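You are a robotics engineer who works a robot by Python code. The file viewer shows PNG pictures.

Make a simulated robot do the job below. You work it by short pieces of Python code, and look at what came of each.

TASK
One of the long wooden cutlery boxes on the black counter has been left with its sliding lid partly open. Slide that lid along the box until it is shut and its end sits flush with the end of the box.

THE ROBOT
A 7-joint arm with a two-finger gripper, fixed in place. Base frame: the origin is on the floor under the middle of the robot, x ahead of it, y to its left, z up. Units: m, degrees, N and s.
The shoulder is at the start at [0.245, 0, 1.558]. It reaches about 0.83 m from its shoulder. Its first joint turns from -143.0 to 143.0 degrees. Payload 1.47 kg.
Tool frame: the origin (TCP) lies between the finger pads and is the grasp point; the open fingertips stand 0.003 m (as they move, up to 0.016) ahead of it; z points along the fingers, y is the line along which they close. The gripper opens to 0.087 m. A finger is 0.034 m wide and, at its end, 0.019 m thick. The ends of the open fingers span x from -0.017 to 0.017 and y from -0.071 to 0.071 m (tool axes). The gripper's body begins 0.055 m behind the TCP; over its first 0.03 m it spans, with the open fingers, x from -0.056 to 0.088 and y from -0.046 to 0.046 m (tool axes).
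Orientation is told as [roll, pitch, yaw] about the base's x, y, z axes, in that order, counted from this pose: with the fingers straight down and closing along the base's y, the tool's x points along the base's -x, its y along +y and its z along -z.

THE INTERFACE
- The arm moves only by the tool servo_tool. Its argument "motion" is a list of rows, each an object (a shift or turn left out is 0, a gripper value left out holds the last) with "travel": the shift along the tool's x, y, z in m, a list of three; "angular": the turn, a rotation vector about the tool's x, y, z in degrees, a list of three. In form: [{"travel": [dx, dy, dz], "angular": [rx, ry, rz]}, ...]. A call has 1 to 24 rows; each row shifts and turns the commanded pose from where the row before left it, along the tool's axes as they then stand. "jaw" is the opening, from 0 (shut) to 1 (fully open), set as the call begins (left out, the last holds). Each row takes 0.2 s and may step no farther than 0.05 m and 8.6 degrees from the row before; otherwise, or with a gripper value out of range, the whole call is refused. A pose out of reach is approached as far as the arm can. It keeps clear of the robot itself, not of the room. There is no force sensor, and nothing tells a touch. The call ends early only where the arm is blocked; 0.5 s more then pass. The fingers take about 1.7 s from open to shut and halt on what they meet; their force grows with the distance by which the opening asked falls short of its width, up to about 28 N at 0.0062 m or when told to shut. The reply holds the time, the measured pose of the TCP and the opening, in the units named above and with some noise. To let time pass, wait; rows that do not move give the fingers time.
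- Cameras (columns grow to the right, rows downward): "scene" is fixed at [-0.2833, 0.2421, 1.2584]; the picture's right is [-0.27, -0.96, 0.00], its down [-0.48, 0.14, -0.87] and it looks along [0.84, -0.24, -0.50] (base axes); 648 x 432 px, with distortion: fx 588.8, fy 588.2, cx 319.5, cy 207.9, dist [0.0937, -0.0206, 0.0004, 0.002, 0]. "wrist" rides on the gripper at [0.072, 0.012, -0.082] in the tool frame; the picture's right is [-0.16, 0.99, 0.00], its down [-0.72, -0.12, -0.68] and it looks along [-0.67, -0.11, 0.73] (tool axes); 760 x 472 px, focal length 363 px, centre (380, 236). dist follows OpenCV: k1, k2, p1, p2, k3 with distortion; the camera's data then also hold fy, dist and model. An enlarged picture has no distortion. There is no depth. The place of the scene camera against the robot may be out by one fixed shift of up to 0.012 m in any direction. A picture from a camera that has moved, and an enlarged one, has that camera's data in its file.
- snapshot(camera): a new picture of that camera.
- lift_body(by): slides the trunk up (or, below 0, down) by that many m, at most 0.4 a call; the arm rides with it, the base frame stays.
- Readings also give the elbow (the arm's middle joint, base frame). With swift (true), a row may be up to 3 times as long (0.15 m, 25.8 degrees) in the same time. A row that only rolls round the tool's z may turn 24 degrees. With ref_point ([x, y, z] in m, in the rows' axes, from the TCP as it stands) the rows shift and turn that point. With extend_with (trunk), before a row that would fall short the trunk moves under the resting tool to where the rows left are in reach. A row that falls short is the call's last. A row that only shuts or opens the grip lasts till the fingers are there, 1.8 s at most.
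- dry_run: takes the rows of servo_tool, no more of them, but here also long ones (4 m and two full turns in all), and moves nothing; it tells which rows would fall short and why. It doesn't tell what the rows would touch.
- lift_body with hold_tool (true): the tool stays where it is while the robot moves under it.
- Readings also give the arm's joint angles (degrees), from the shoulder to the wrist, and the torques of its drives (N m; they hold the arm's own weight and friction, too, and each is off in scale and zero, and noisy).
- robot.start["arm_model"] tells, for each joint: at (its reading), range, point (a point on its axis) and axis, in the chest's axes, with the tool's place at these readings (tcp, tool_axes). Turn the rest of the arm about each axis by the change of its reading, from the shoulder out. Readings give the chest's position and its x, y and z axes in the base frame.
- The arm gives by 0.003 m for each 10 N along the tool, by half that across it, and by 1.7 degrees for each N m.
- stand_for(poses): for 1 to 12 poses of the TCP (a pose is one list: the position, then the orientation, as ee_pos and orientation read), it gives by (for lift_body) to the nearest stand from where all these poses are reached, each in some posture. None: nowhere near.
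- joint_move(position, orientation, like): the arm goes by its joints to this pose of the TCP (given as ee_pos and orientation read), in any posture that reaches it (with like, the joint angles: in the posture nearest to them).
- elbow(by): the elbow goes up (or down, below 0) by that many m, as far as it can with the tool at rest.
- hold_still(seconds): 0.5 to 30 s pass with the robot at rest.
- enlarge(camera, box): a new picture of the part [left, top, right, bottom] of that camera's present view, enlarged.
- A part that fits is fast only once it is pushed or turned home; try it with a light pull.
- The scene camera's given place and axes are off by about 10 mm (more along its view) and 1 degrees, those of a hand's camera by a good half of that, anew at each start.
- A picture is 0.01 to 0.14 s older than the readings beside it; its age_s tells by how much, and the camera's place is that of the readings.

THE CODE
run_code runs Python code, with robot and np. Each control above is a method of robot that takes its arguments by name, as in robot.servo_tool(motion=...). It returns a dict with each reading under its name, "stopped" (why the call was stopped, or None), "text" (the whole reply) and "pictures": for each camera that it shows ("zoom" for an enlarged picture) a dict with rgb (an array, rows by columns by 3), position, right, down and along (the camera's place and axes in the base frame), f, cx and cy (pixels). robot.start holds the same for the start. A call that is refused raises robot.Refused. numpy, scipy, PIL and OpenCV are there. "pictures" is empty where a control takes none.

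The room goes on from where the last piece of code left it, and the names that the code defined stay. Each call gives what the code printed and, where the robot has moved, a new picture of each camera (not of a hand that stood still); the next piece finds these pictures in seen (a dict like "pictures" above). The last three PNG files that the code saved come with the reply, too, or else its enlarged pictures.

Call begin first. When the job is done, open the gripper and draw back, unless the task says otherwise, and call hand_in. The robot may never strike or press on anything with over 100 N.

Request:
begin()

```text
The code runs in /workdir/runs/start0.
time: 0.0
ee_pos: [0.4727, -0.1297, 0.9866]
orientation: [0.1, 0.0, -0.1]
gripper_width: 0.0867
joint angles: [29.9, -0.7, 0.0, 29.9, -0.1, -39.2, -29.9]
joint torques: [1.04, 5.72, 0.28, 2.59, -0.02, -0.06, -0.03]
elbow: [0.334, -0.0537, 1.1681]
trunk travel left (down, up): [-0.848, 0.392]
chest position: [0.0001, -0.0004, 1.4738]
chest axes: [[1.0, 0.0, 0.0], [0.0, 1.0, 0.0], [0.0, 0.0, 1.0]]
at 0 s; pictures: scene, wrist
```

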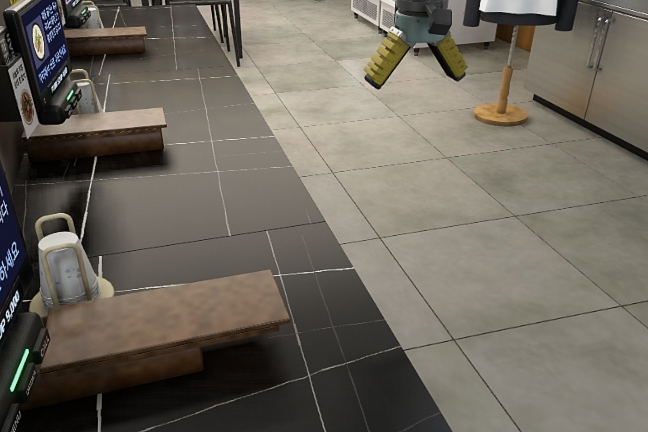

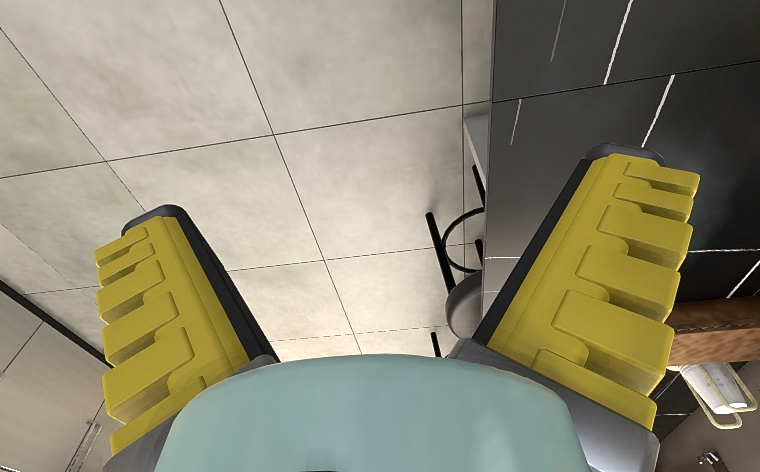

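```python
import pprint
s=robot.start
for k,v in s.items():
    if k!='pictures': pprint.pprint((k,v))
for c,p in s['pictures'].items():
    print(c,{k:v for k,v in p.items() if k!='rgb'})
r=robot.enlarge(camera='scene',box=[0,200,330,420])
r=robot.enlarge(camera='scene',box=[0,0,240,180])
```

```text
('stopped', None)
('text',
 'time: 0.0\n'
 'ee_pos: [0.4727, -0.1297, 0.9866]\n'
 'orientation: [0.1, 0.0, -0.1]\n'
 'gripper_width: 0.0867\n'
 'joint angles: [29.9, -0.7, 0.0, 29.9, -0.1, -39.2, -29.9]\n'
 'joint torques: [1.04, 5.72, 0.28, 2.59, -0.02, -0.06, -0.03]\n'
 'elbow: [0.334, -0.0537, 1.1681]\n'
 'trunk travel left (down, up): [-0.848, 0.392]\n'
 'chest position: [0.0001, -0.0004, 1.4738]\n'
 'chest axes: [[1.0, 0.0, 0.0], [0.0, 1.0, 0.0], [0.0, 0.0, 1.0]]')
('time', 0.0)
('ee_pos', [0.4727, -0.1297, 0.9866])
('orientation', [0.1, 0.0, -0.1])
('gripper_width', 0.0867)
('joint angles', [29.9, -0.7, 0.0, 29.9, -0.1, -39.2, -29.9])
('joint torques', [1.04, 5.72, 0.28, 2.59, -0.02, -0.06, -0.03])
('elbow', [0.334, -0.0537, 1.1681])
('trunk travel left (down, up)', [-0.848, 0.392])
('chest position', [0.0001, -0.0004, 1.4738])
('chest axes', [[1.0, 0.0, 0.0], [0.0, 1.0, 0.0], [0.0, 0.0, 1.0]])
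('arm_model',
 {'at': [29.88, -0.66, -0.02, 29.92, -0.05, -39.22, -29.91],
  'axis': [[0.0, 0.0, -1.0],
           [-1.4946, -2.6012, 0.0],
           [-1.7331, 0.9958, 0.069],
           [-1.9929, -3.4682, -0.0026],
           [0.7676, -0.4414, 0.4647],
           [-1.4957, -2.6005, 0.0004],
           [0.0002, -0.0003, -1.0]],
  'point': [[0.245, 0.0, 0.085],
            [0.2436, 0.0008, -0.0939],
            [0.2408, 0.0024, -0.1878],
            [0.3337, -0.0509, -0.3031],
            [0.3697, -0.0716, -0.2812],
            [0.4724, -0.1306, -0.3046],
            [0.4724, -0.1306, -0.3646]],
  'range': [[-141.0, 141.0],
            [-24.0, 37.0],
            [-36.0, 36.0],
            [-17.0, 37.0],
            [-164.0, 164.0],
            [-39.0, 39.0],
            [-172.0, 172.0]],
  'slides': [False, False, False, False, False, False, False],
  'tcp': [0.4724, -0.1307, -0.487],
  'tool_axes': [[-1.0, 0.0, -0.0002],
                [0.0, 1.0, -0.0003],
                [0.0002, -0.0003, -1.0]]})
scene {'position': array([-0.2833,  0.2421,  1.2584]), 'right': array([-0.2735, -0.9619,  0.    ]), 'down': array([-0.4763,  0.1354, -0.8688]), 'along': array([ 0.8357, -0.2376, -0.4952]), 'f': 588.8, 'cx': 319.5, 'cy': 207.9, 'fy': 588.2, 'dist': array([ 0.0937, -0.0206,  0.0004,  0.002 ,  0.    ]), 'model': 'radial', 'age_s': 0.049}
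wrist {'position': array([ 0.401 , -0.1189,  1.0665]), 'right': array([1.579e-01, 9.874e-01, 9.000e-04]), 'down': array([ 0.7234, -0.1164,  0.6805]), 'along': array([ 0.6721, -0.1068, -0.7327]), 'f': 362.7, 'cx': 380.0, 'cy': 236.0, 'age_s': 0.048}
at 0 s; pictures: 002_zoom.png, 003_zoom.png
```

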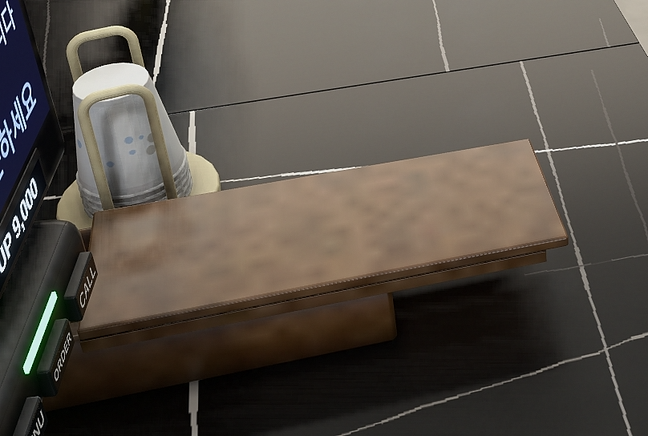

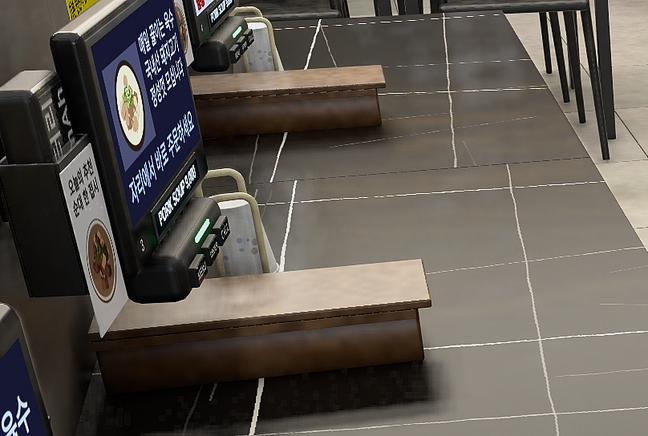

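```python
import cv2
from scipy.spatial.transform import Rotation as Rot
def ray(p,u,v):
    if 'dist' in p and p.get('dist') is not None and np.any(p['dist']):
        K=np.array([[p['f'],0,p['cx']],[0,p.get('fy',p['f']),p['cy']],[0,0,1]])
        x,y=cv2.undistortPoints(np.array([[[u,v]]],float),K,np.array(p['dist']))[0,0]
    else:
        x=(u-p['cx'])/p['f'];y=(v-p['cy'])/p.get('fy',p['f'])
    d=np.array(p['along'])+x*np.array(p['right'])+y*np.array(p['down'])
    return np.array(p['position']),d/np.linalg.norm(d)
def onz(p,u,v,z):
    o,d=ray(p,u,v);return o+d*(z-o[2])/d[2]
def proj(p,P):
    q=np.array(P)-p['position'];x=q@p['right']/(q@p['along']);y=q@p['down']/(q@p['along'])
    if 'dist' in p and p.get('dist') is not None and np.any(p['dist']):
        k1,k2,p1,p2,k3=p['dist'];r2=x*x+y*y;f=1+k1*r2+k2*r2*r2
        x,y=x*f+2*p1*x*y+p2*(r2+2*x*x),y*f+p1*(r2+2*y*y)+2*p2*x*y
    return np.array([p['cx']+p['f']*x,p['cy']+p.get('fy',p['f'])*y])
def tri(obs):
    A=np.zeros((3,3));b=np.zeros(3)
    for p,u,v in obs:
        o,d=ray(p,u,v);M=np.eye(3)-np.outer(d,d);A+=M;b+=M@o
    P=np.linalg.solve(A,b)
    return P,[np.round(proj(p,P)-[u,v],1) for p,u,v in obs]
np.set_printoptions(precision=4,suppress=True)
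S=s['pictures']['scene'];W=s['pictures']['wrist']
for z in [0.65,0.7,0.75,0.8,0.85,0.9]:
    print(z,onz(S,240,76,z),onz(S,326,222,z),onz(S,450,430,z),'|',onz(W,495,0,z),onz(W,491,101,z),onz(W,482,300,z))
    print('  lid',onz(S,270,270,z+.06),onz(S,290,320,z+.06),onz(S,48,308,z+.06),onz(S,40,365,z+.06))
```

```text
0.65 [ 1.6921 -0.0375  0.65  ] [ 0.685  -0.0467  0.65  ] [ 0.1629 -0.053   0.65  ] | [ 0.4901 -0.019   0.65  ] [ 0.5916 -0.018   0.65  ] [ 0.9751 -0.0166  0.65  ]
  lid [0.4723 0.1089 0.71  ] [0.3471 0.106  0.71  ] [0.4706 0.4311 0.71  ] [0.3537 0.4278 0.71  ]
0.7 [ 1.5297 -0.0145  0.7   ] [ 0.6054 -0.023   0.7   ] [ 0.1263 -0.0287  0.7   ] | [ 0.4794 -0.031   0.7   ] [ 0.5687 -0.0301  0.7   ] [ 0.9062 -0.0289  0.7   ]
  lid [0.4034 0.121  0.76  ] [0.2896 0.1184 0.76  ] [0.4018 0.4139 0.76  ] [0.2956 0.4109 0.76  ]
0.75 [1.3674 0.0085 0.75  ] [0.5258 0.0007 0.75  ] [ 0.0896 -0.0045  0.75  ] | [ 0.4687 -0.043   0.75  ] [ 0.5459 -0.0423  0.75  ] [ 0.8373 -0.0412  0.75  ]
  lid [0.3345 0.1332 0.81  ] [0.2322 0.1309 0.81  ] [0.3331 0.3967 0.81  ] [0.2375 0.394  0.81  ]
0.8 [1.2051 0.0315 0.8   ] [0.4463 0.0245 0.8   ] [0.0529 0.0198 0.8   ] | [ 0.458  -0.0549  0.8   ] [ 0.523  -0.0544  0.8   ] [ 0.7684 -0.0535  0.8   ]
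  lid [0.2656 0.1453 0.86  ] [0.1747 0.1433 0.86  ] [0.2644 0.3794 0.86  ] [0.1794 0.377  0.86  ]
0.85 [1.0427 0.0544 0.85  ] [0.3667 0.0482 0.85  ] [0.0162 0.044  0.85  ] | [ 0.4473 -0.0669  0.85  ] [ 0.5001 -0.0665  0.85  ] [ 0.6994 -0.0657  0.85  ]
  lid [0.1967 0.1575 0.91  ] [0.1172 0.1557 0.91  ] [0.1956 0.3622 0.91  ] [0.1214 0.3601 0.91  ]
0.9 [0.8804 0.0774 0.9   ] [0.2871 0.072  0.9   ] [-0.0204  0.0683  0.9   ] | [ 0.4366 -0.0789  0.9   ] [ 0.4772 -0.0786  0.9   ] [ 0.6305 -0.078   0.9   ]
  lid [0.1278 0.1696 0.96  ] [0.0597 0.1681 0.96  ] [0.1269 0.345  0.96  ] [0.0633 0.3432 0.96  ]
at 0 s; pictures: none, as the robot has not moved
```

```python
R0=np.diag([-1.,1,-1])
def Rof(o): return Rot.from_euler('xyz',o,degrees=True).as_matrix()@R0
cur={'p':np.array(s['ee_pos']),'o':np.array(s['orientation'])}
def upd(r):
    cur['p']=np.array(r['ee_pos']);cur['o']=np.array(r['orientation']);cur['r']=r
def rows_to(p,o,step=0.04,astep=7,p0=None,o0=None):
    p0=cur['p'] if p0 is None else np.array(p0);Ra=Rof(cur['o'] if o0 is None else o0);Rb=Rof(o)
    rv=Rot.from_matrix(Ra.T@Rb).as_rotvec();d=np.array(p)-p0
    n=max(1,int(np.ceil(max(np.linalg.norm(d)/step,np.degrees(np.linalg.norm(rv))/astep))))
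    rows=[];R=Ra
    for i in range(n):
        rows.append({'travel':(R.T@d/n).tolist(),'angular':np.degrees(rv/n).tolist()})
        R=R@Rot.from_rotvec(rv/n).as_matrix()
    return rows
def brief(r):
    print({k:r[k] for k in ['time','ee_pos','orientation','gripper_width','joint angles','joint torques','elbow','stopped'] if k in r})
def go(p,o,step=0.04,astep=7,jaw=None,**kw):
    rows=rows_to(p,o,step,astep)
    for i in range(0,len(rows),24):
        a=dict(motion=rows[i:i+24],**kw)
        if jaw is not None:a['jaw']=jaw
        r=robot.servo_tool(**a);upd(r)
        if r['stopped']:break
    brief(r);return r
print(robot.dry_run(motion=rows_to([0.33,0.10,0.93],[0,0,0]))['text'])
print(robot.stand_for(poses=[[0.33,0.10,0.93,0,0,0],[0.345,0.08,0.75,0,0,0],[0.345,0.21,0.75,0,0,0]])['text'])
```

```text
would fall short: row 5, 6, 7 (row 5: the arm would meet the robot's body; short by 0.016 m and 0.0 degrees; another posture of the arm reaches the last pose; with extend_with the robot looks for a place from which the rows are in reach)
by: None
at 0 s; pictures: scene, wrist
```

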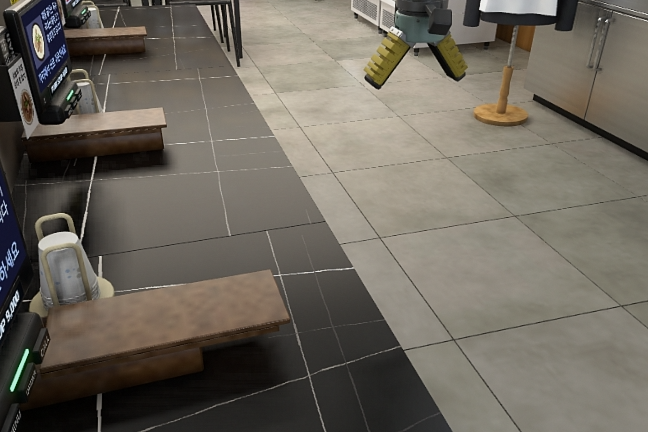

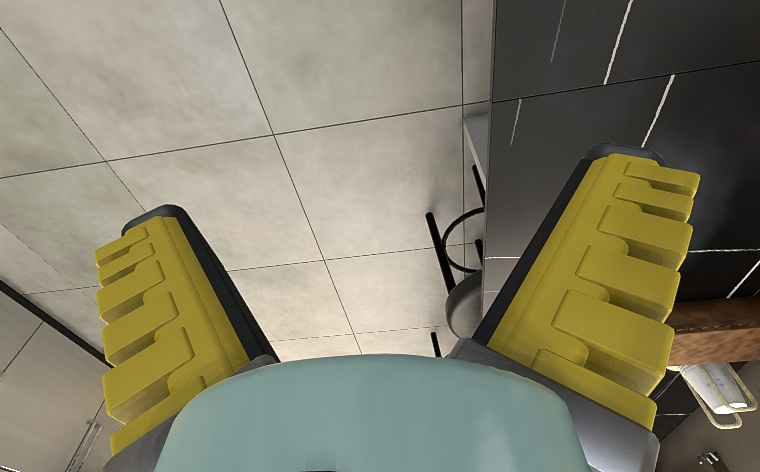

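```python
for pose in [[0.33,0.10,0.93,0,0,0],[0.345,0.08,0.75,0,0,0],[0.345,0.21,0.75,0,0,0],[0.345,0.08,0.75,30,0,0],[0.345,0.21,0.75,30,0,0],[0.345,0.08,0.75,0,0,90],[0.345,0.21,0.75,0,0,90],[0.345,0.08,0.75,0,-30,90],[0.345,0.21,0.75,0,-30,90],[0.345,0.21,0.75,45,0,0],[0.345,0.08,0.75,45,0,0]]:
    print(pose,robot.stand_for(poses=[pose])['text'])
    print('   ',robot.dry_run(motion=rows_to(pose[:3],pose[3:]))['text'])
```

```text
[0.33, 0.1, 0.93, 0, 0, 0] by: 0.0
    would fall short: row 5, 6, 7 (row 5: the arm would meet the robot's body; short by 0.016 m and 0.0 degrees; another posture of the arm reaches the last pose; with extend_with the robot looks for a place from which the rows are in reach)
[0.345, 0.08, 0.75, 0, 0, 0] by: -0.2
    every row is in reach
[0.345, 0.21, 0.75, 0, 0, 0] by: -0.2
    would fall short: row 10, 11 (row 10: the arm is stretched; short by 0.005 m and 0.0 degrees; the last pose is in reach with the trunk moved by -0.1 m; with extend_with the robot looks for a place from which the rows are in reach)
[0.345, 0.08, 0.75, 30, 0, 0] by: -0.1
    would fall short: row 9 (row 9: the arm is stretched; short by 0.019 m and 2.0 degrees; the last pose is in reach with the trunk moved by -0.1 m; with extend_with the robot looks for a place from which the rows are in reach)
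[0.345, 0.21, 0.75, 30, 0, 0] by: -0.2
    would fall short: row 11 (row 11: the arm is stretched; short by 0.038 m and 3.0 degrees; the last pose is in reach with the trunk moved by -0.1 m; with extend_with the robot looks for a place from which the rows are in reach)
[0.345, 0.08, 0.75, 0, 0, 90] by: -0.1
    every row is in reach
[0.345, 0.21, 0.75, 0, 0, 90] by: -0.2
    would fall short: row 12, 13 (row 12: the arm is stretched; short by 0.006 m and 1.0 degrees; the last pose is in reach with the trunk moved by -0.1 m; with extend_with the robot looks for a place from which the rows are in reach)
[0.345, 0.08, 0.75, 0, -30, 90] by: -0.1
    would fall short: row 14 (row 14: the arm is stretched; short by 0.016 m and 5.0 degrees; the last pose is in reach with the trunk moved by -0.1 m; with extend_with the robot looks for a place from which the rows are in reach)
[0.345, 0.21, 0.75, 0, -30, 90] by: -0.2
    would fall short: row 13, 14 (row 13: the arm is stretched; short by 0.005 m and 1.0 degrees; the last pose is in reach with the trunk moved by -0.1 m; with extend_with the robot looks for a place from which the rows are in reach)
[0.345, 0.21, 0.75, 45, 0, 0] by: -0.2
    would fall short: row 10, 11 (row 10: the arm is stretched; short by 0.029 m and 3.0 degrees; the last pose is in reach with the trunk moved by -0.1 m; with extend_with the robot looks for a place from which the rows are in reach)
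[0.345, 0.08, 0.75, 45, 0, 0] by: -0.2
    would fall short: row 8, 9 (row 8: the arm is stretched; short by 0.019 m and 3.0 degrees; the last pose is in reach with the trunk moved by -0.1 m; with extend_with the robot looks for a place from which the rows are in reach)
at 0 s; pictures: scene, wrist
```

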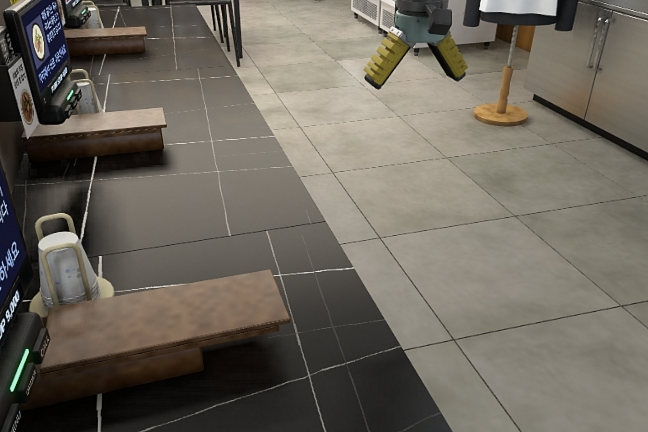

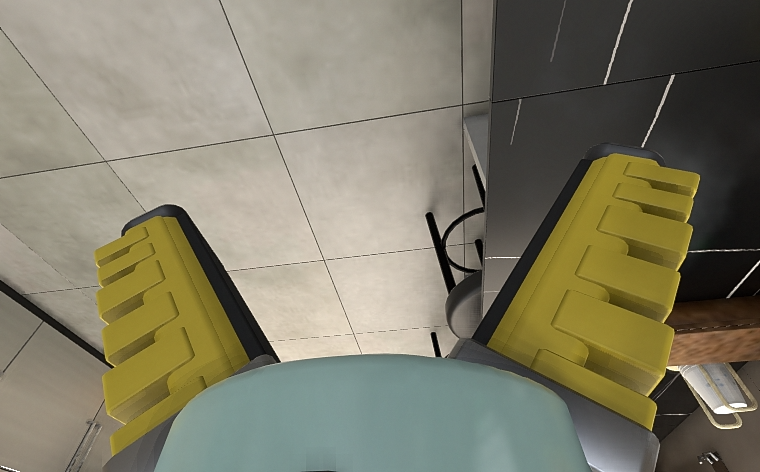

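```python
r=robot.lift_body(by=-0.08);upd(r);brief(r)
t=robot.dry_run(motion=rows_to([0.37,0.08,0.86],[0,0,0]))['text'];print(t)
if t.startswith('every'): go([0.37,0.08,0.86],[0,0,0],step=0.03)
```

```text
{'time': 2.1, 'ee_pos': [0.4727, -0.1307, 0.9056], 'orientation': [0.1, 0.0, -0.1], 'gripper_width': 0.0867, 'joint angles': [29.9, -0.7, 0.0, 29.9, -0.1, -39.1, -30.0], 'joint torques': [1.22, 5.76, 0.33, 2.59, -0.04, -0.04, -0.05], 'elbow': [0.3336, -0.048, 1.0906], 'stopped': None}
every row is in reach
{'time': 4.2, 'ee_pos': [0.3675, 0.0806, 0.8573], 'orientation': [-0.2, -0.1, -0.1], 'gripper_width': 0.0867, 'joint angles': [-28.0, -9.3, -17.4, 32.1, -30.5, -31.6, 7.1], 'joint torques': [1.51, 1.9, -0.47, 2.17, 0.03, -0.15, -0.09], 'elbow': [0.2076, 0.0588, 1.0897], 'stopped': None}
at 4 s; pictures: scene, wrist
```

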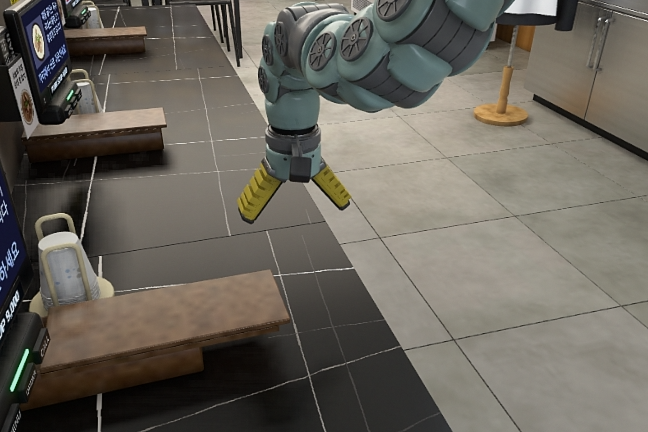

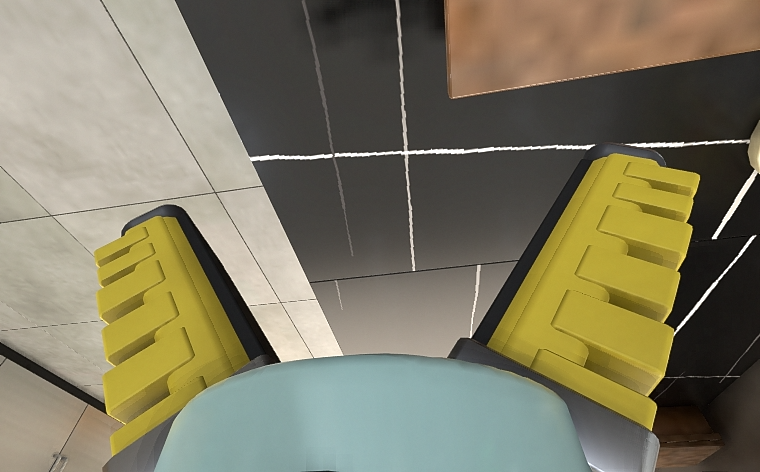

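```python
S1=seen['scene'];W1=seen['wrist']
print({k:v for k,v in W1.items() if k!='rgb'})
print('lid far corner',tri([(S1,270,269.5),(W1,451,99)]))
print('cross',tri([(S1,280,274),(W1,406,152)]))
print('seam',tri([(S1,267,231),(W1,414,271)]))
print('edge',tri([(S1,353,268),(W1,251,159)]))
print('seam edge',tri([(S1,326,222),(W1,310,282)]))
print('seam edge W-W',tri([(W,491,101),(W1,310,282)]))
print('seam line W-W',tri([(W,673,74),(W1,479,265)]))
for pose in [[0.36,0.06,0.86,0,0,90],[0.36,0.06,0.83,0,0,90],[0.30,0.12,0.86,0,0,0],[0.30,0.17,0.86,0,0,0],[0.25,0.17,0.86,0,0,0],[0.25,0.17,0.82,0,0,0]]:
    print(pose,robot.dry_run(motion=rows_to(pose[:3],pose[3:]))['text'])
```

```text
{'position': array([0.2946, 0.092 , 0.939 ]), 'right': array([ 0.1587,  0.9873, -0.0025]), 'down': array([ 0.7232, -0.1146,  0.6811]), 'along': array([ 0.6722, -0.1099, -0.7322]), 'f': 362.7, 'cx': 380.0, 'cy': 236.0, 'age_s': 0.027}
lid far corner (array([0.366 , 0.1196, 0.7836]), [array([5.8, 1.7]), array([18.1,  5.9])])
cross (array([0.4136, 0.0967, 0.7394]), [array([5.3, 0.8]), array([12.5,  2.9])])
seam (array([0.5304, 0.0915, 0.7395]), [array([5.5, 2.9]), array([10.5,  6.3])])
edge (array([ 0.3974, -0.0043,  0.7438]), [array([ 0.5, -0.3]), array([ 1.4, -0.6])])
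seam edge (array([0.4674, 0.018 , 0.7868]), [array([ 0.1, -0.1]), array([ 0.3, -0.1])])
seam edge W-W (array([ 0.5723, -0.028 ,  0.6937]), [array([0.6, 0.6]), array([-0.6, -0.5])])
seam line W-W (array([0.5708, 0.1459, 0.6969]), [array([-0.2, -0.2]), array([0.2, 0.2])])
[0.36, 0.06, 0.86, 0, 0, 90] every row is in reach
[0.36, 0.06, 0.83, 0, 0, 90] every row is in reach
[0.3, 0.12, 0.86, 0, 0, 0] every row is in reach
[0.3, 0.17, 0.86, 0, 0, 0] every row is in reach
[0.25, 0.17, 0.86, 0, 0, 0] every row is in reach
[0.25, 0.17, 0.82, 0, 0, 0] every row is in reach
at 4 s; pictures: scene, wrist
```

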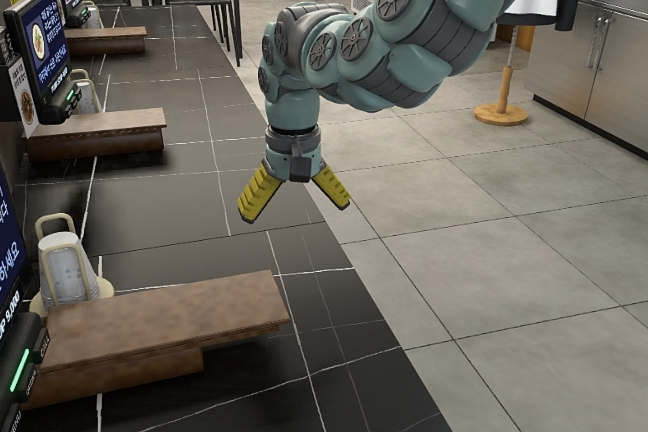

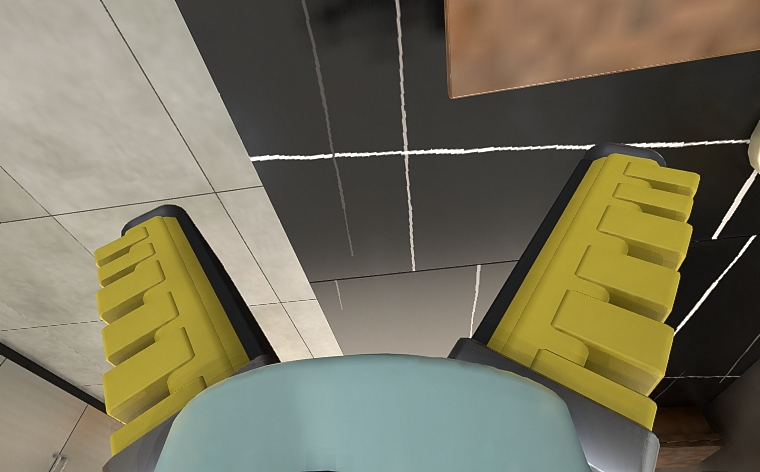

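```python
go([0.26,0.15,0.86],[0,0,0],step=0.03)
```

```text
{'time': 5.8, 'ee_pos': [0.2597, 0.1505, 0.8647], 'orientation': [0.0, -0.2, -0.1], 'gripper_width': 0.0867, 'joint angles': [-72.0, -9.1, -29.7, 31.6, -50.2, -28.0, 41.2], 'joint torques': [0.8, 2.22, -1.23, 0.88, -0.11, -0.1, -0.08], 'elbow': [0.1421, 0.049, 1.1264], 'stopped': None}
at 6 s; pictures: scene, wrist
```

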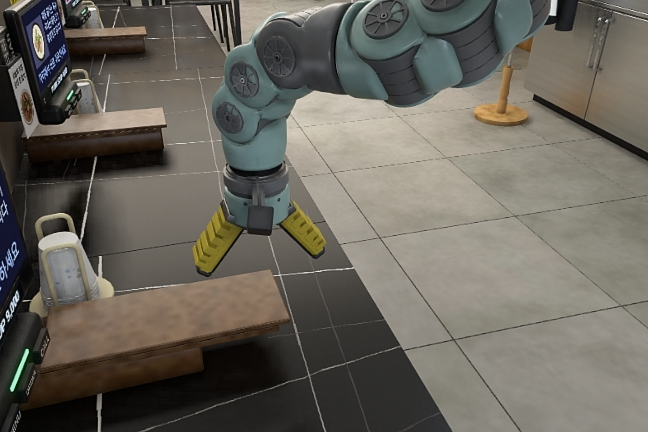

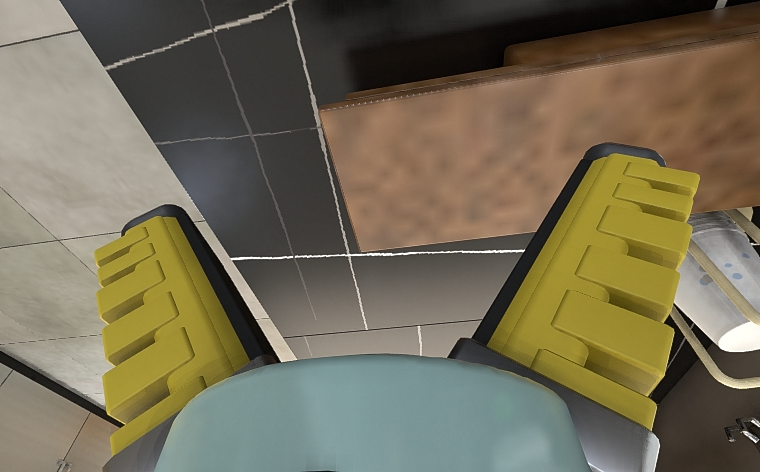

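```python
S2=seen['scene'];W2=seen['wrist']
print('lid far corner',tri([(W2,361,252),(W1,451,99)]))
print('cross',tri([(W2,348,255),(W1,406,152)]))
print('seam',tri([(W2,366,330),(W1,414,271)]))
Z2=robot.enlarge(camera='wrist',box=[300,10,560,170])['pictures']['zoom']
Zs=robot.enlarge(camera='scene',box=[170,260,320,390])['pictures']['zoom']
Zs2=robot.enlarge(camera='scene',box=[110,95,200,165])['pictures']['zoom']
```

```text
lid far corner (array([0.3732, 0.1154, 0.7588]), [array([-0.5, -0.3]), array([0.7, 0.4])])
cross (array([0.4325, 0.0887, 0.7013]), [array([-0.1, -0.1]), array([0.2, 0.1])])
seam (array([0.5639, 0.0818, 0.7017]), [array([0.1, 0. ]), array([-0.1, -0. ])])
at 6 s; pictures: 043_zoom.png, 044_zoom.png, 045_zoom.png
```

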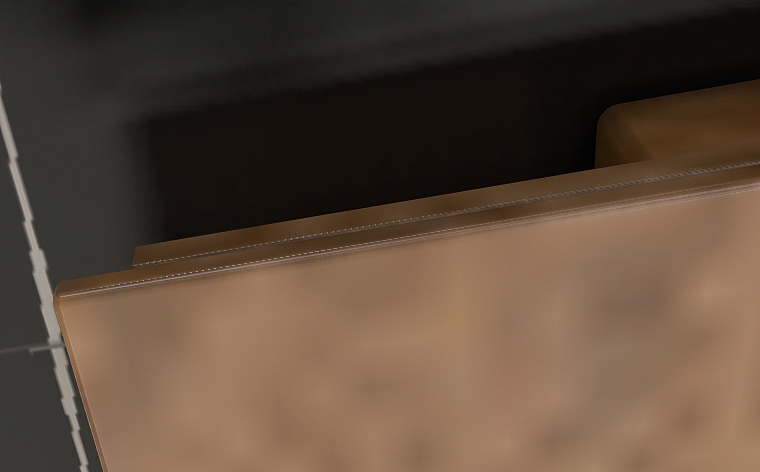

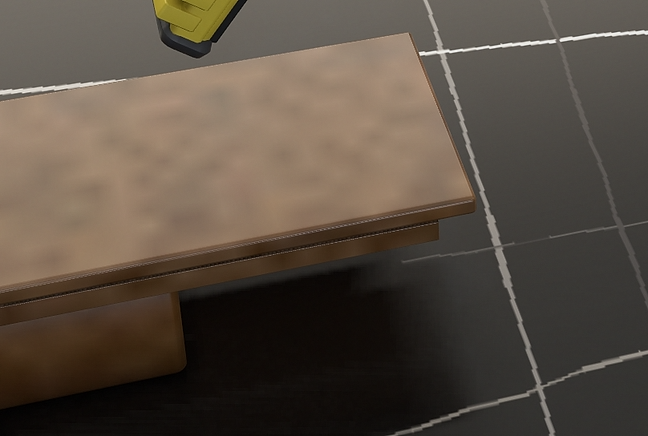

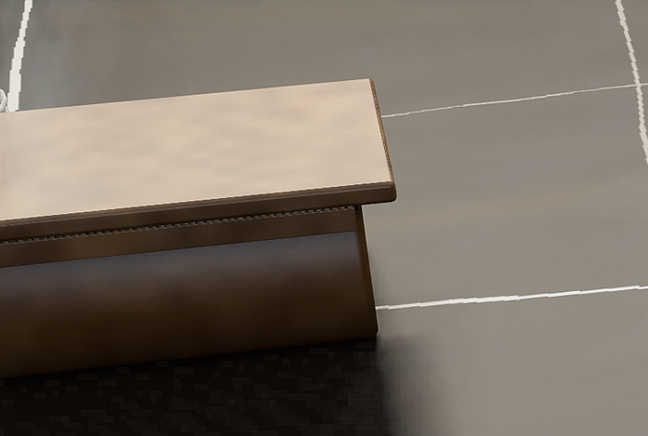

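```python
zt=0.759
for n,(p,u,v) in dict(near=(Z2,60,296),far=(W2,361,252),farW1=(W1,451,99),farside=(W1,758,51),farside2=(W2,520,233),nearside=(W2,758,38)).items():
    print(n,onz(p,u,v,zt))
print('box bottom corner',onz(Z2,603,107,0.70))
for z in (0.752,0.745,0.74): print('rail',z,onz(Z2,135,247,z),onz(Z2,133,266,z))
print('scene: lid near',onz(Zs,472,197,zt),'far',onz(Zs,408,33,zt),'box bottom',onz(Zs,186,371,0.70))
print('scene: cross',onz(S2,280,274,0.70))
for pose in [[0.22,0.2,0.80,0,0,0],[0.22,0.17,0.77,0,0,0],[0.2,0.17,0.77,0,0,0],[0.2,0.17,0.77,0,-20,0],[0.32,0.03,0.80,0,0,90],[0.32,0.03,0.76,0,0,90]]:
    print(pose,robot.dry_run(motion=rows_to(pose[:3],pose[3:]))['text'])
```

```text
near [0.264  0.1155 0.759 ]
far [0.3733 0.1158 0.759 ]
farW1 [0.3728 0.115  0.759 ]
farside [0.3726 0.2546 0.759 ]
farside2 [0.3726 0.2296 0.759 ]
nearside [0.2628 0.3274 0.759 ]
box bottom corner [0.2663 0.2272 0.7   ]
rail 0.752 [0.2601 0.1299 0.752 ] [0.2635 0.1288 0.752 ]
rail 0.745 [0.2627 0.1288 0.745 ] [0.2662 0.1276 0.745 ]
rail 0.74 [0.2646 0.1281 0.74  ] [0.2682 0.1268 0.74  ]
scene: lid near [0.2944 0.1186 0.759 ] far [0.4057 0.1203 0.759 ] box bottom [0.2942 0.2323 0.7   ]
scene: cross [0.471  0.0933 0.7   ]
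[0.22, 0.2, 0.8, 0, 0, 0] every row is in reach
[0.22, 0.17, 0.77, 0, 0, 0] every row is in reach
[0.2, 0.17, 0.77, 0, 0, 0] every row is in reach
[0.2, 0.17, 0.77, 0, -20, 0] every row is in reach
[0.32, 0.03, 0.8, 0, 0, 90] every row is in reach
[0.32, 0.03, 0.76, 0, 0, 90] every row is in reach
at 6 s; pictures: scene, wrist
```

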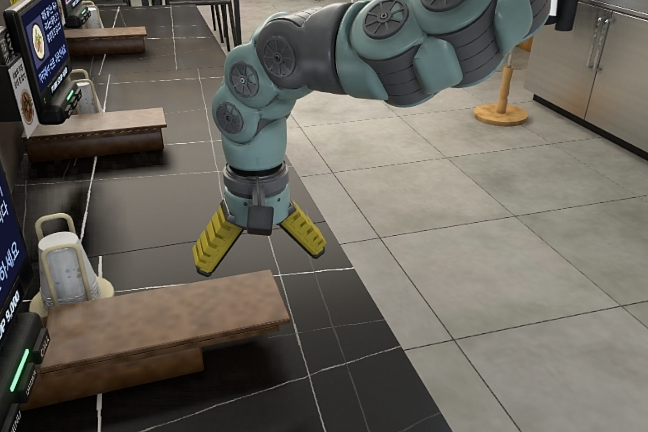

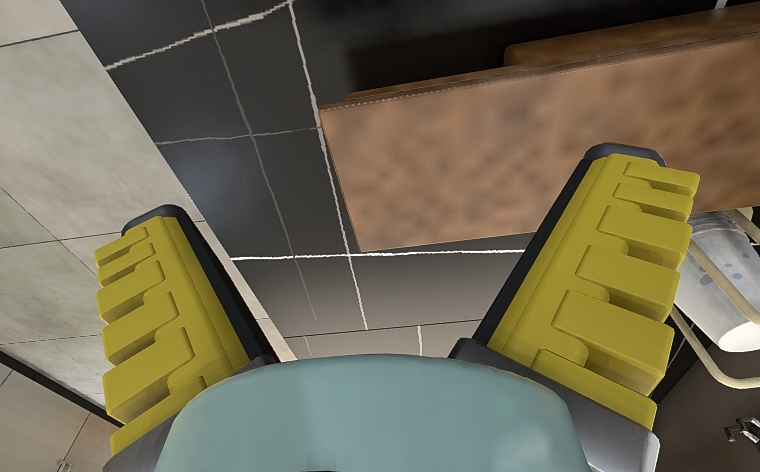

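```python
go([0.205,0.17,0.84],[0,0,0],step=0.03)
go([0.205,0.17,0.77],[0,0,0],step=0.03)
```

```text
{'time': 6.8, 'ee_pos': [0.2066, 0.1676, 0.84], 'orientation': [0.0, 0.2, 0.5], 'gripper_width': 0.0867, 'joint angles': [-73.4, -8.6, -29.4, 27.4, -52.5, -25.1, 55.7], 'joint torques': [0.6, 2.5, -2.44, 0.88, 0.07, -0.07, -0.08], 'elbow': [0.1223, 0.0454, 1.1195], 'stopped': None}
{'time': 7.8, 'ee_pos': [0.2045, 0.1695, 0.7686], 'orientation': [0.0, 0.1, 0.0], 'gripper_width': 0.0867, 'joint angles': [-55.2, -7.2, -20.0, 19.9, -43.0, -20.2, 62.6], 'joint torques': [0.67, 1.75, -3.16, 0.96, 0.06, 0.03, -0.1], 'elbow': [0.1452, 0.056, 1.0787], 'stopped': None}
at 8 s; pictures: scene, wrist
```

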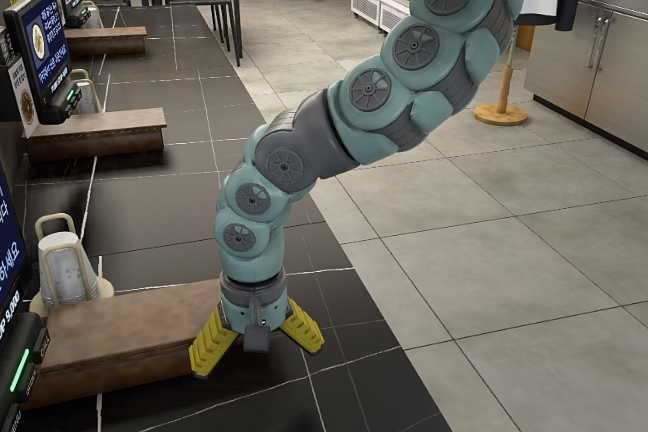

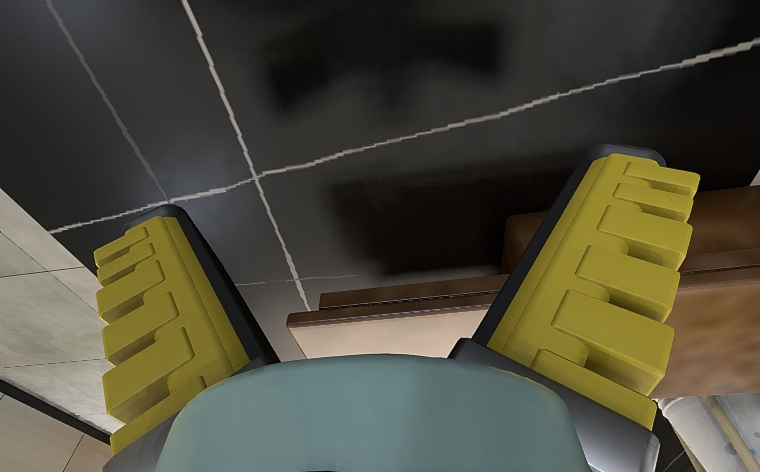

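```python
W3=seen['wrist']
Z3=robot.enlarge(camera='wrist',box=[270,190,540,358])['pictures']['zoom']
go([0.205,0.14,0.82],[0,0,0],step=0.03)
t=robot.dry_run(motion=rows_to([0.318,0.04,0.82],[0,0,90]))['text'];print(t)
if t.startswith('every'):
    go([0.318,0.04,0.82],[0,0,90],step=0.03)
```

```text
{'time': 8.6, 'ee_pos': [0.2043, 0.1432, 0.8227], 'orientation': [0.4, 0.2, -0.1], 'gripper_width': 0.0867, 'joint angles': [-68.4, -10.6, -28.1, 26.8, -49.0, -22.8, 53.2], 'joint torques': [0.82, 1.93, -1.88, 1.54, -0.09, -0.11, 0.0], 'elbow': [0.1238, 0.0258, 1.1155], 'stopped': None}
every row is in reach
{'time': 11.6, 'ee_pos': [0.3181, 0.0387, 0.818], 'orientation': [-0.4, 0.3, 89.8], 'gripper_width': 0.0867, 'joint angles': [-53.7, -13.7, 19.1, 30.2, 28.3, -24.9, -16.9], 'joint torques': [0.71, 0.07, 1.51, 2.07, -0.16, -0.09, 0.01], 'elbow': [0.2711, -0.1012, 1.0988], 'stopped': None}
at 12 s; pictures: scene, wrist, 056_zoom.png
```

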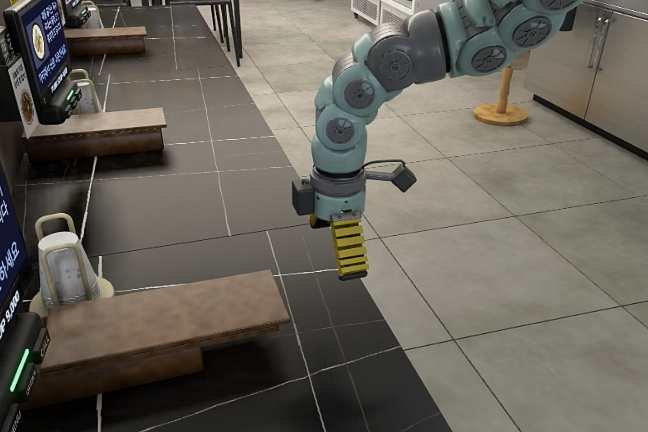

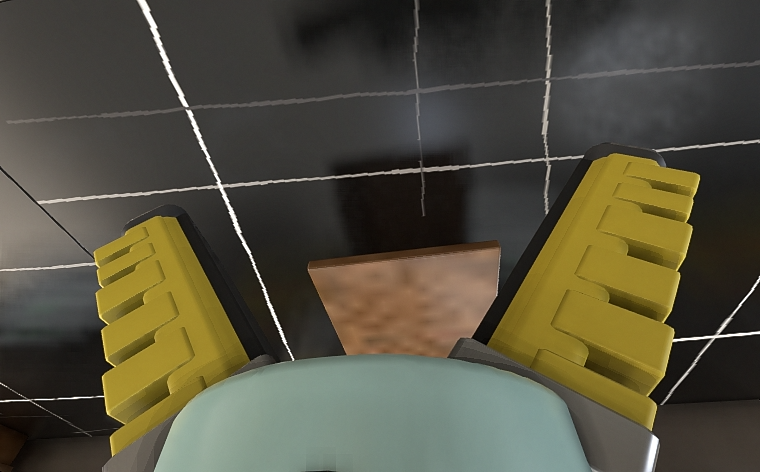

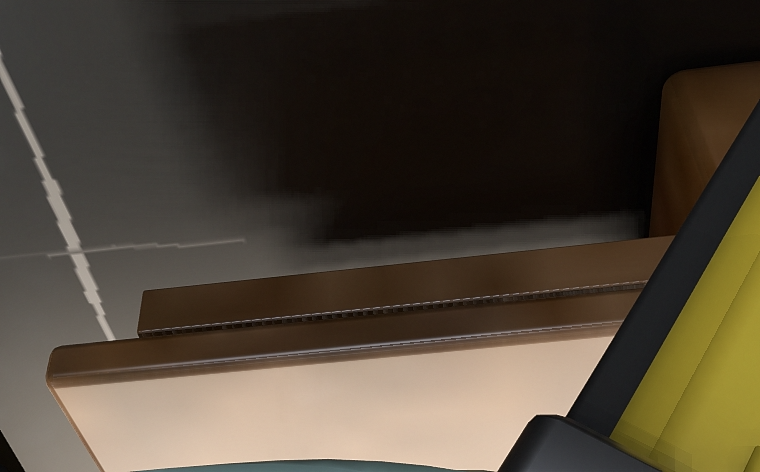

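```python
W4=seen['wrist']
print('near top',tri([(Z2,62,297),(Z3,54,387),(W4,499,247)]))
print('far top',tri([(W2,361,252),(W1,451,99),(W4,308,269)]))
print('rail bottom',tri([(Z2,135,247),(Z3,143,291)]))
print('rail top',tri([(Z2,133,266),(Z3,138,332)]))
print('box bottom',tri([(Z2,603,107),(Z3,668,73)]))
go([0.318,0.03,0.745],[0,0,90],step=0.02)
```

```text
near top (array([0.2651, 0.1154, 0.7576]), [array([-0. ,  1.7]), array([ -9.1, -10.4]), array([-1.8,  3.2])])
far top (array([0.3742, 0.1152, 0.7571]), [array([-0.3, -1. ]), array([-0.1,  1.1]), array([-0. ,  0.6])])
rail bottom (array([0.2638, 0.1294, 0.743 ]), [array([4.7, 0.8]), array([-5.3, -0.5])])
rail top (array([0.2641, 0.1295, 0.7512]), [array([4.7, 0.8]), array([-5.4, -0.4])])
box bottom (array([0.2658, 0.2273, 0.7015]), [array([ 2.6, -0.5]), array([-2.9,  0.1])])
{'time': 12.8, 'ee_pos': [0.3172, 0.0287, 0.7448], 'orientation': [0.2, -0.1, 90.2], 'gripper_width': 0.0867, 'joint angles': [-67.4, -10.8, 9.8, 22.3, 20.1, -18.9, -23.2], 'joint torques': [1.56, 0.05, 1.88, 1.72, -0.11, 0.01, 0.01], 'elbow': [0.2709, -0.0855, 1.0612], 'stopped': None}
at 13 s; pictures: scene, wrist
```

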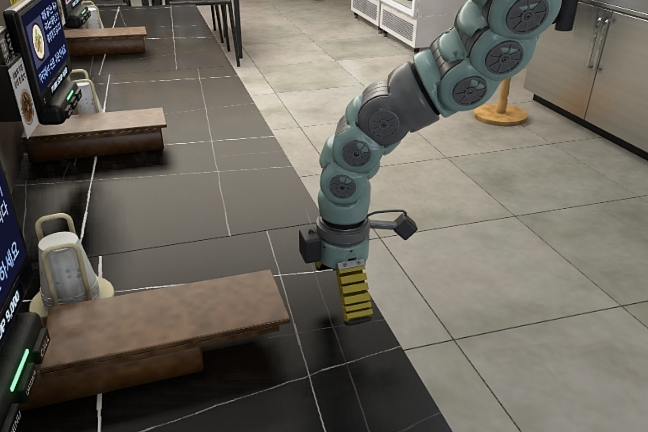

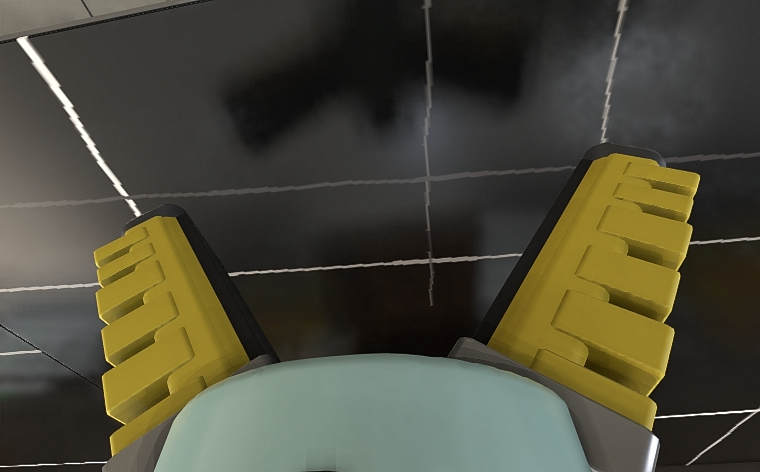

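```python
r=robot.servo_tool(motion=[{}],jaw=0.0) if False else robot.servo_tool(motion=[{'travel':[0,0,0]}],jaw=0.0)
upd(r);brief(r)
r=robot.lift_body(by=-0.04,hold_tool=True);upd(r);brief(r)
go([0.319,0.08,0.755],[0,0,90],step=0.015)
print(robot.dry_run(motion=rows_to([0.319,0.215,0.755],[0,0,90],step=0.01))['text'])
Zs3=robot.enlarge(camera='scene',box=[180,250,375,380])['pictures']['zoom']
```

```text
{'time': 14.5, 'ee_pos': [0.3173, 0.0288, 0.745], 'orientation': [0.2, -0.2, 90.2], 'gripper_width': 0.0, 'joint angles': [-67.3, -10.8, 9.8, 22.3, 20.1, -18.9, -23.2], 'joint torques': [1.19, -0.27, 1.65, 1.78, -0.04, -0.06, -0.04], 'elbow': [0.2709, -0.0855, 1.0612], 'stopped': None}
{'time': 15.7, 'ee_pos': [0.3173, 0.0288, 0.7456], 'orientation': [0.2, -0.1, 90.1], 'gripper_width': 0.0, 'joint angles': [-61.9, -13.0, 14.5, 26.7, 24.7, -22.0, -19.5], 'joint torques': [0.63, -0.04, 1.41, 1.89, -0.09, -0.03, -0.09], 'elbow': [0.2742, -0.1044, 1.0435], 'stopped': None}
{'time': 17.0, 'ee_pos': [0.3207, 0.0788, 0.7547], 'orientation': [0.2, -0.1, 90.2], 'gripper_width': 0.0, 'joint angles': [-65.1, -10.5, 10.6, 27.1, 18.7, -25.2, -18.3], 'joint torques': [1.37, 1.0, 1.5, 2.5, 0.01, 0.03, -0.05], 'elbow': [0.2744, -0.0612, 1.0334], 'stopped': None}
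every row is in reach
at 17 s; pictures: scene, wrist, 067_zoom.png
```

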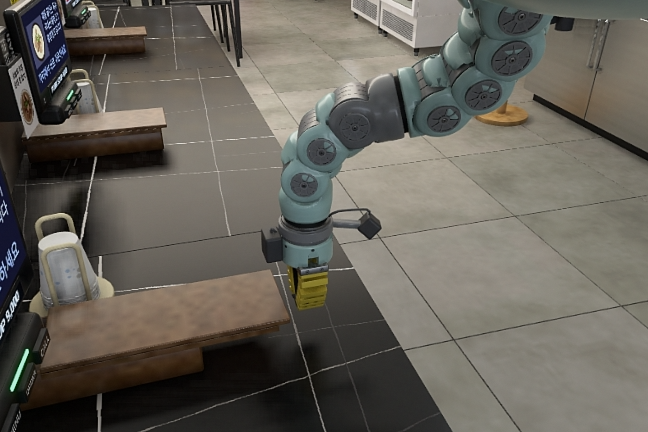

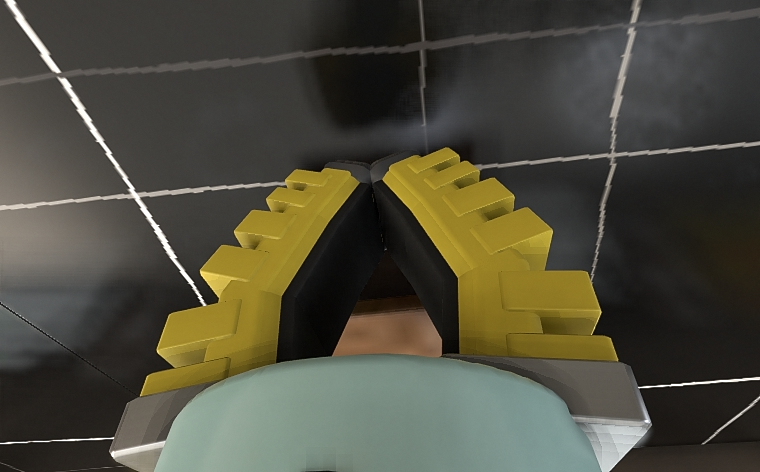

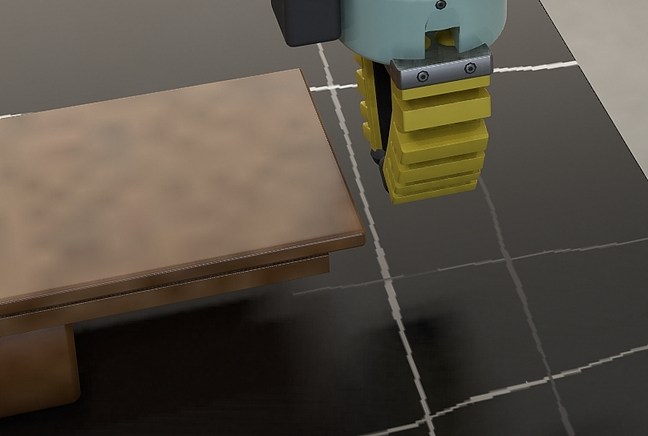

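```python
go([0.319,0.082,0.742],[0,0,90],step=0.01)
go([0.319,0.128,0.742],[0,0,90],step=0.004)
Zs4=robot.enlarge(camera='scene',box=[180,250,375,380])['pictures']['zoom']
```

```text
{'time': 17.8, 'ee_pos': [0.3174, 0.0824, 0.7408], 'orientation': [-0.3, 0.2, 89.6], 'gripper_width': 0.0, 'joint angles': [-67.9, -9.8, 8.6, 25.6, 15.3, -24.3, -17.7], 'joint torques': [1.32, 0.53, 1.35, 2.17, 0.07, -0.1, 0.01], 'elbow': [0.2709, -0.0546, 1.0252], 'stopped': None}
{'time': 20.7, 'ee_pos': [0.3198, 0.1289, 0.7434], 'orientation': [0.2, -0.1, 90.0], 'gripper_width': 0.0, 'joint angles': [-70.9, -7.0, 6.1, 24.7, 11.8, -25.8, -17.3], 'joint torques': [1.27, 2.22, 1.07, 2.4, -0.02, -0.12, -0.07], 'elbow': [0.2748, -0.0126, 1.0171], 'stopped': None}
at 21 s; pictures: scene, wrist, 071_zoom.png
```

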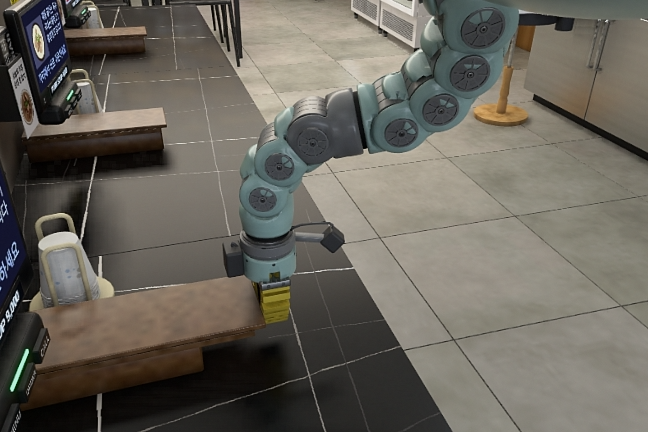

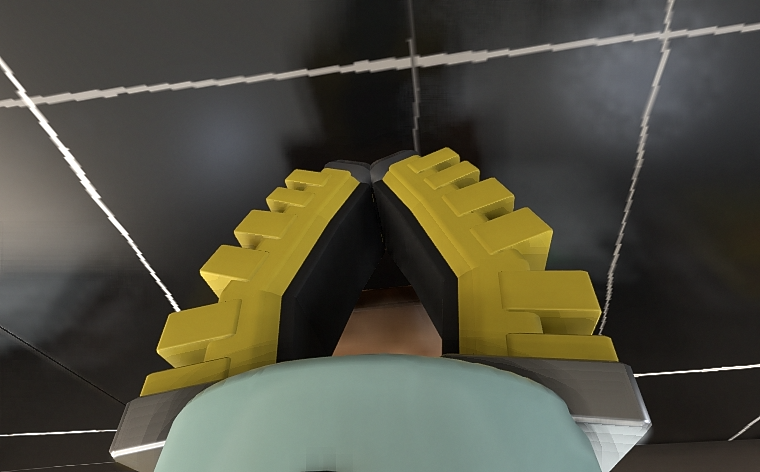

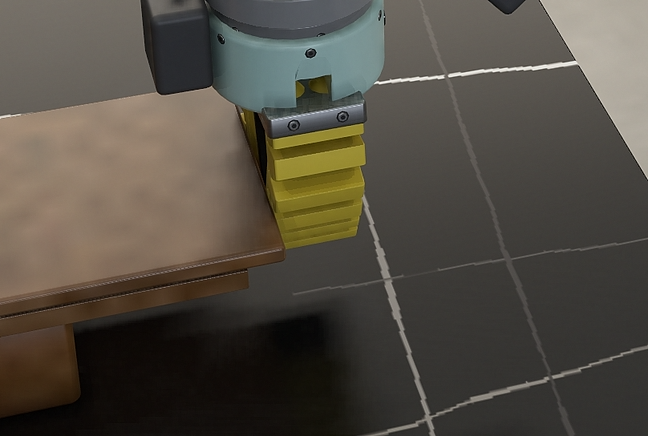

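```python
go([0.319,0.186,0.742],[0,0,90],step=0.004)
Zs5=robot.enlarge(camera='scene',box=[180,250,375,380])['pictures']['zoom']
Zs5b=robot.enlarge(camera='scene',box=[150,310,258,382])['pictures']['zoom']
```

```text
{'time': 24.1, 'ee_pos': [0.3182, 0.1842, 0.7406], 'orientation': [-0.4, 0.1, 90.0], 'gripper_width': 0.0, 'joint angles': [-74.9, -3.1, 3.4, 21.9, 6.6, -26.2, -15.3], 'joint torques': [1.09, 3.62, 0.91, 2.54, -0.07, -0.04, 0.0], 'elbow': [0.2767, 0.0396, 1.0141], 'stopped': None}
at 24 s; pictures: scene, wrist, 074_zoom.png, 075_zoom.png
```

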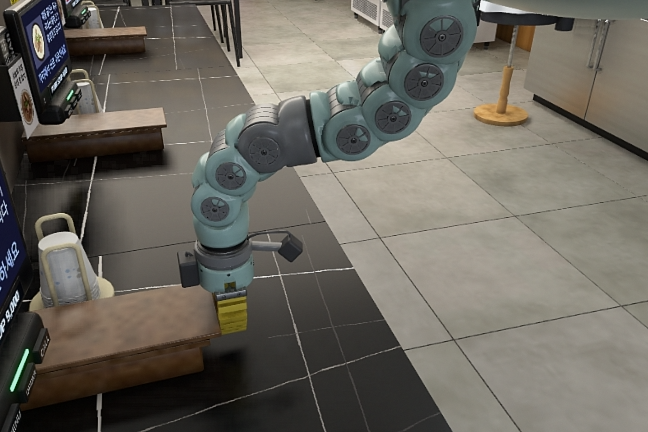

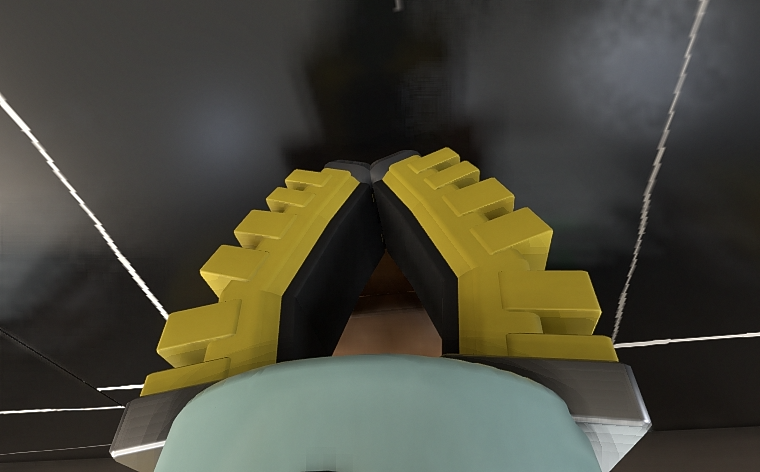

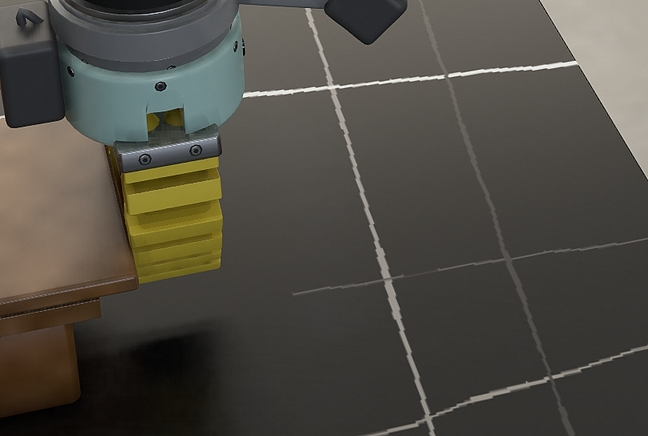

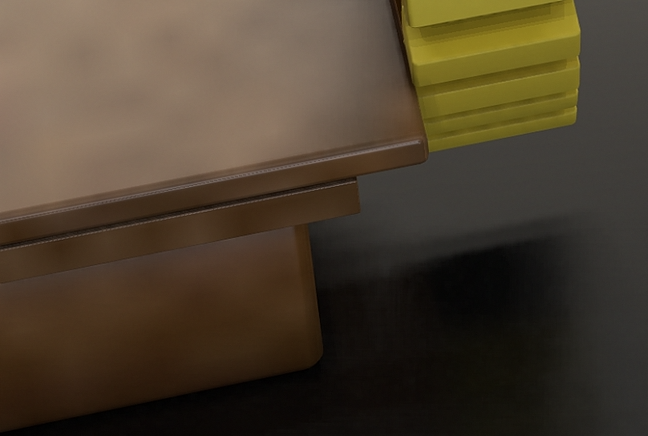

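```python
from PIL import Image
ims=[]
def z(): return robot.enlarge(camera='scene',box=[150,310,258,382])['pictures']['zoom']
go([0.319,0.192,0.742],[0,0,90],step=0.002); a=z()
go([0.319,0.197,0.742],[0,0,90],step=0.002); b=z()
```

```text
{'time': 25.2, 'ee_pos': [0.3181, 0.1927, 0.7447], 'orientation': [0.2, -0.1, 90.1], 'gripper_width': 0.0, 'joint angles': [-74.7, -2.6, 3.4, 21.7, 7.1, -26.4, -15.7], 'joint torques': [0.99, 4.57, 0.76, 2.74, -0.08, -0.01, -0.05], 'elbow': [0.2745, 0.0456, 1.0128], 'stopped': None}
{'time': 26.2, 'ee_pos': [0.3193, 0.1984, 0.7419], 'orientation': [0.2, -0.2, 90.1], 'gripper_width': 0.0, 'joint angles': [-74.9, -2.0, 3.3, 21.1, 6.8, -26.1, -15.7], 'joint torques': [0.97, 4.57, 0.54, 2.83, 0.1, 0.09, -0.02], 'elbow': [0.2803, 0.0517, 1.0152], 'stopped': None}
at 26 s; pictures: scene, wrist, 078_zoom.png, 080_zoom.png
```

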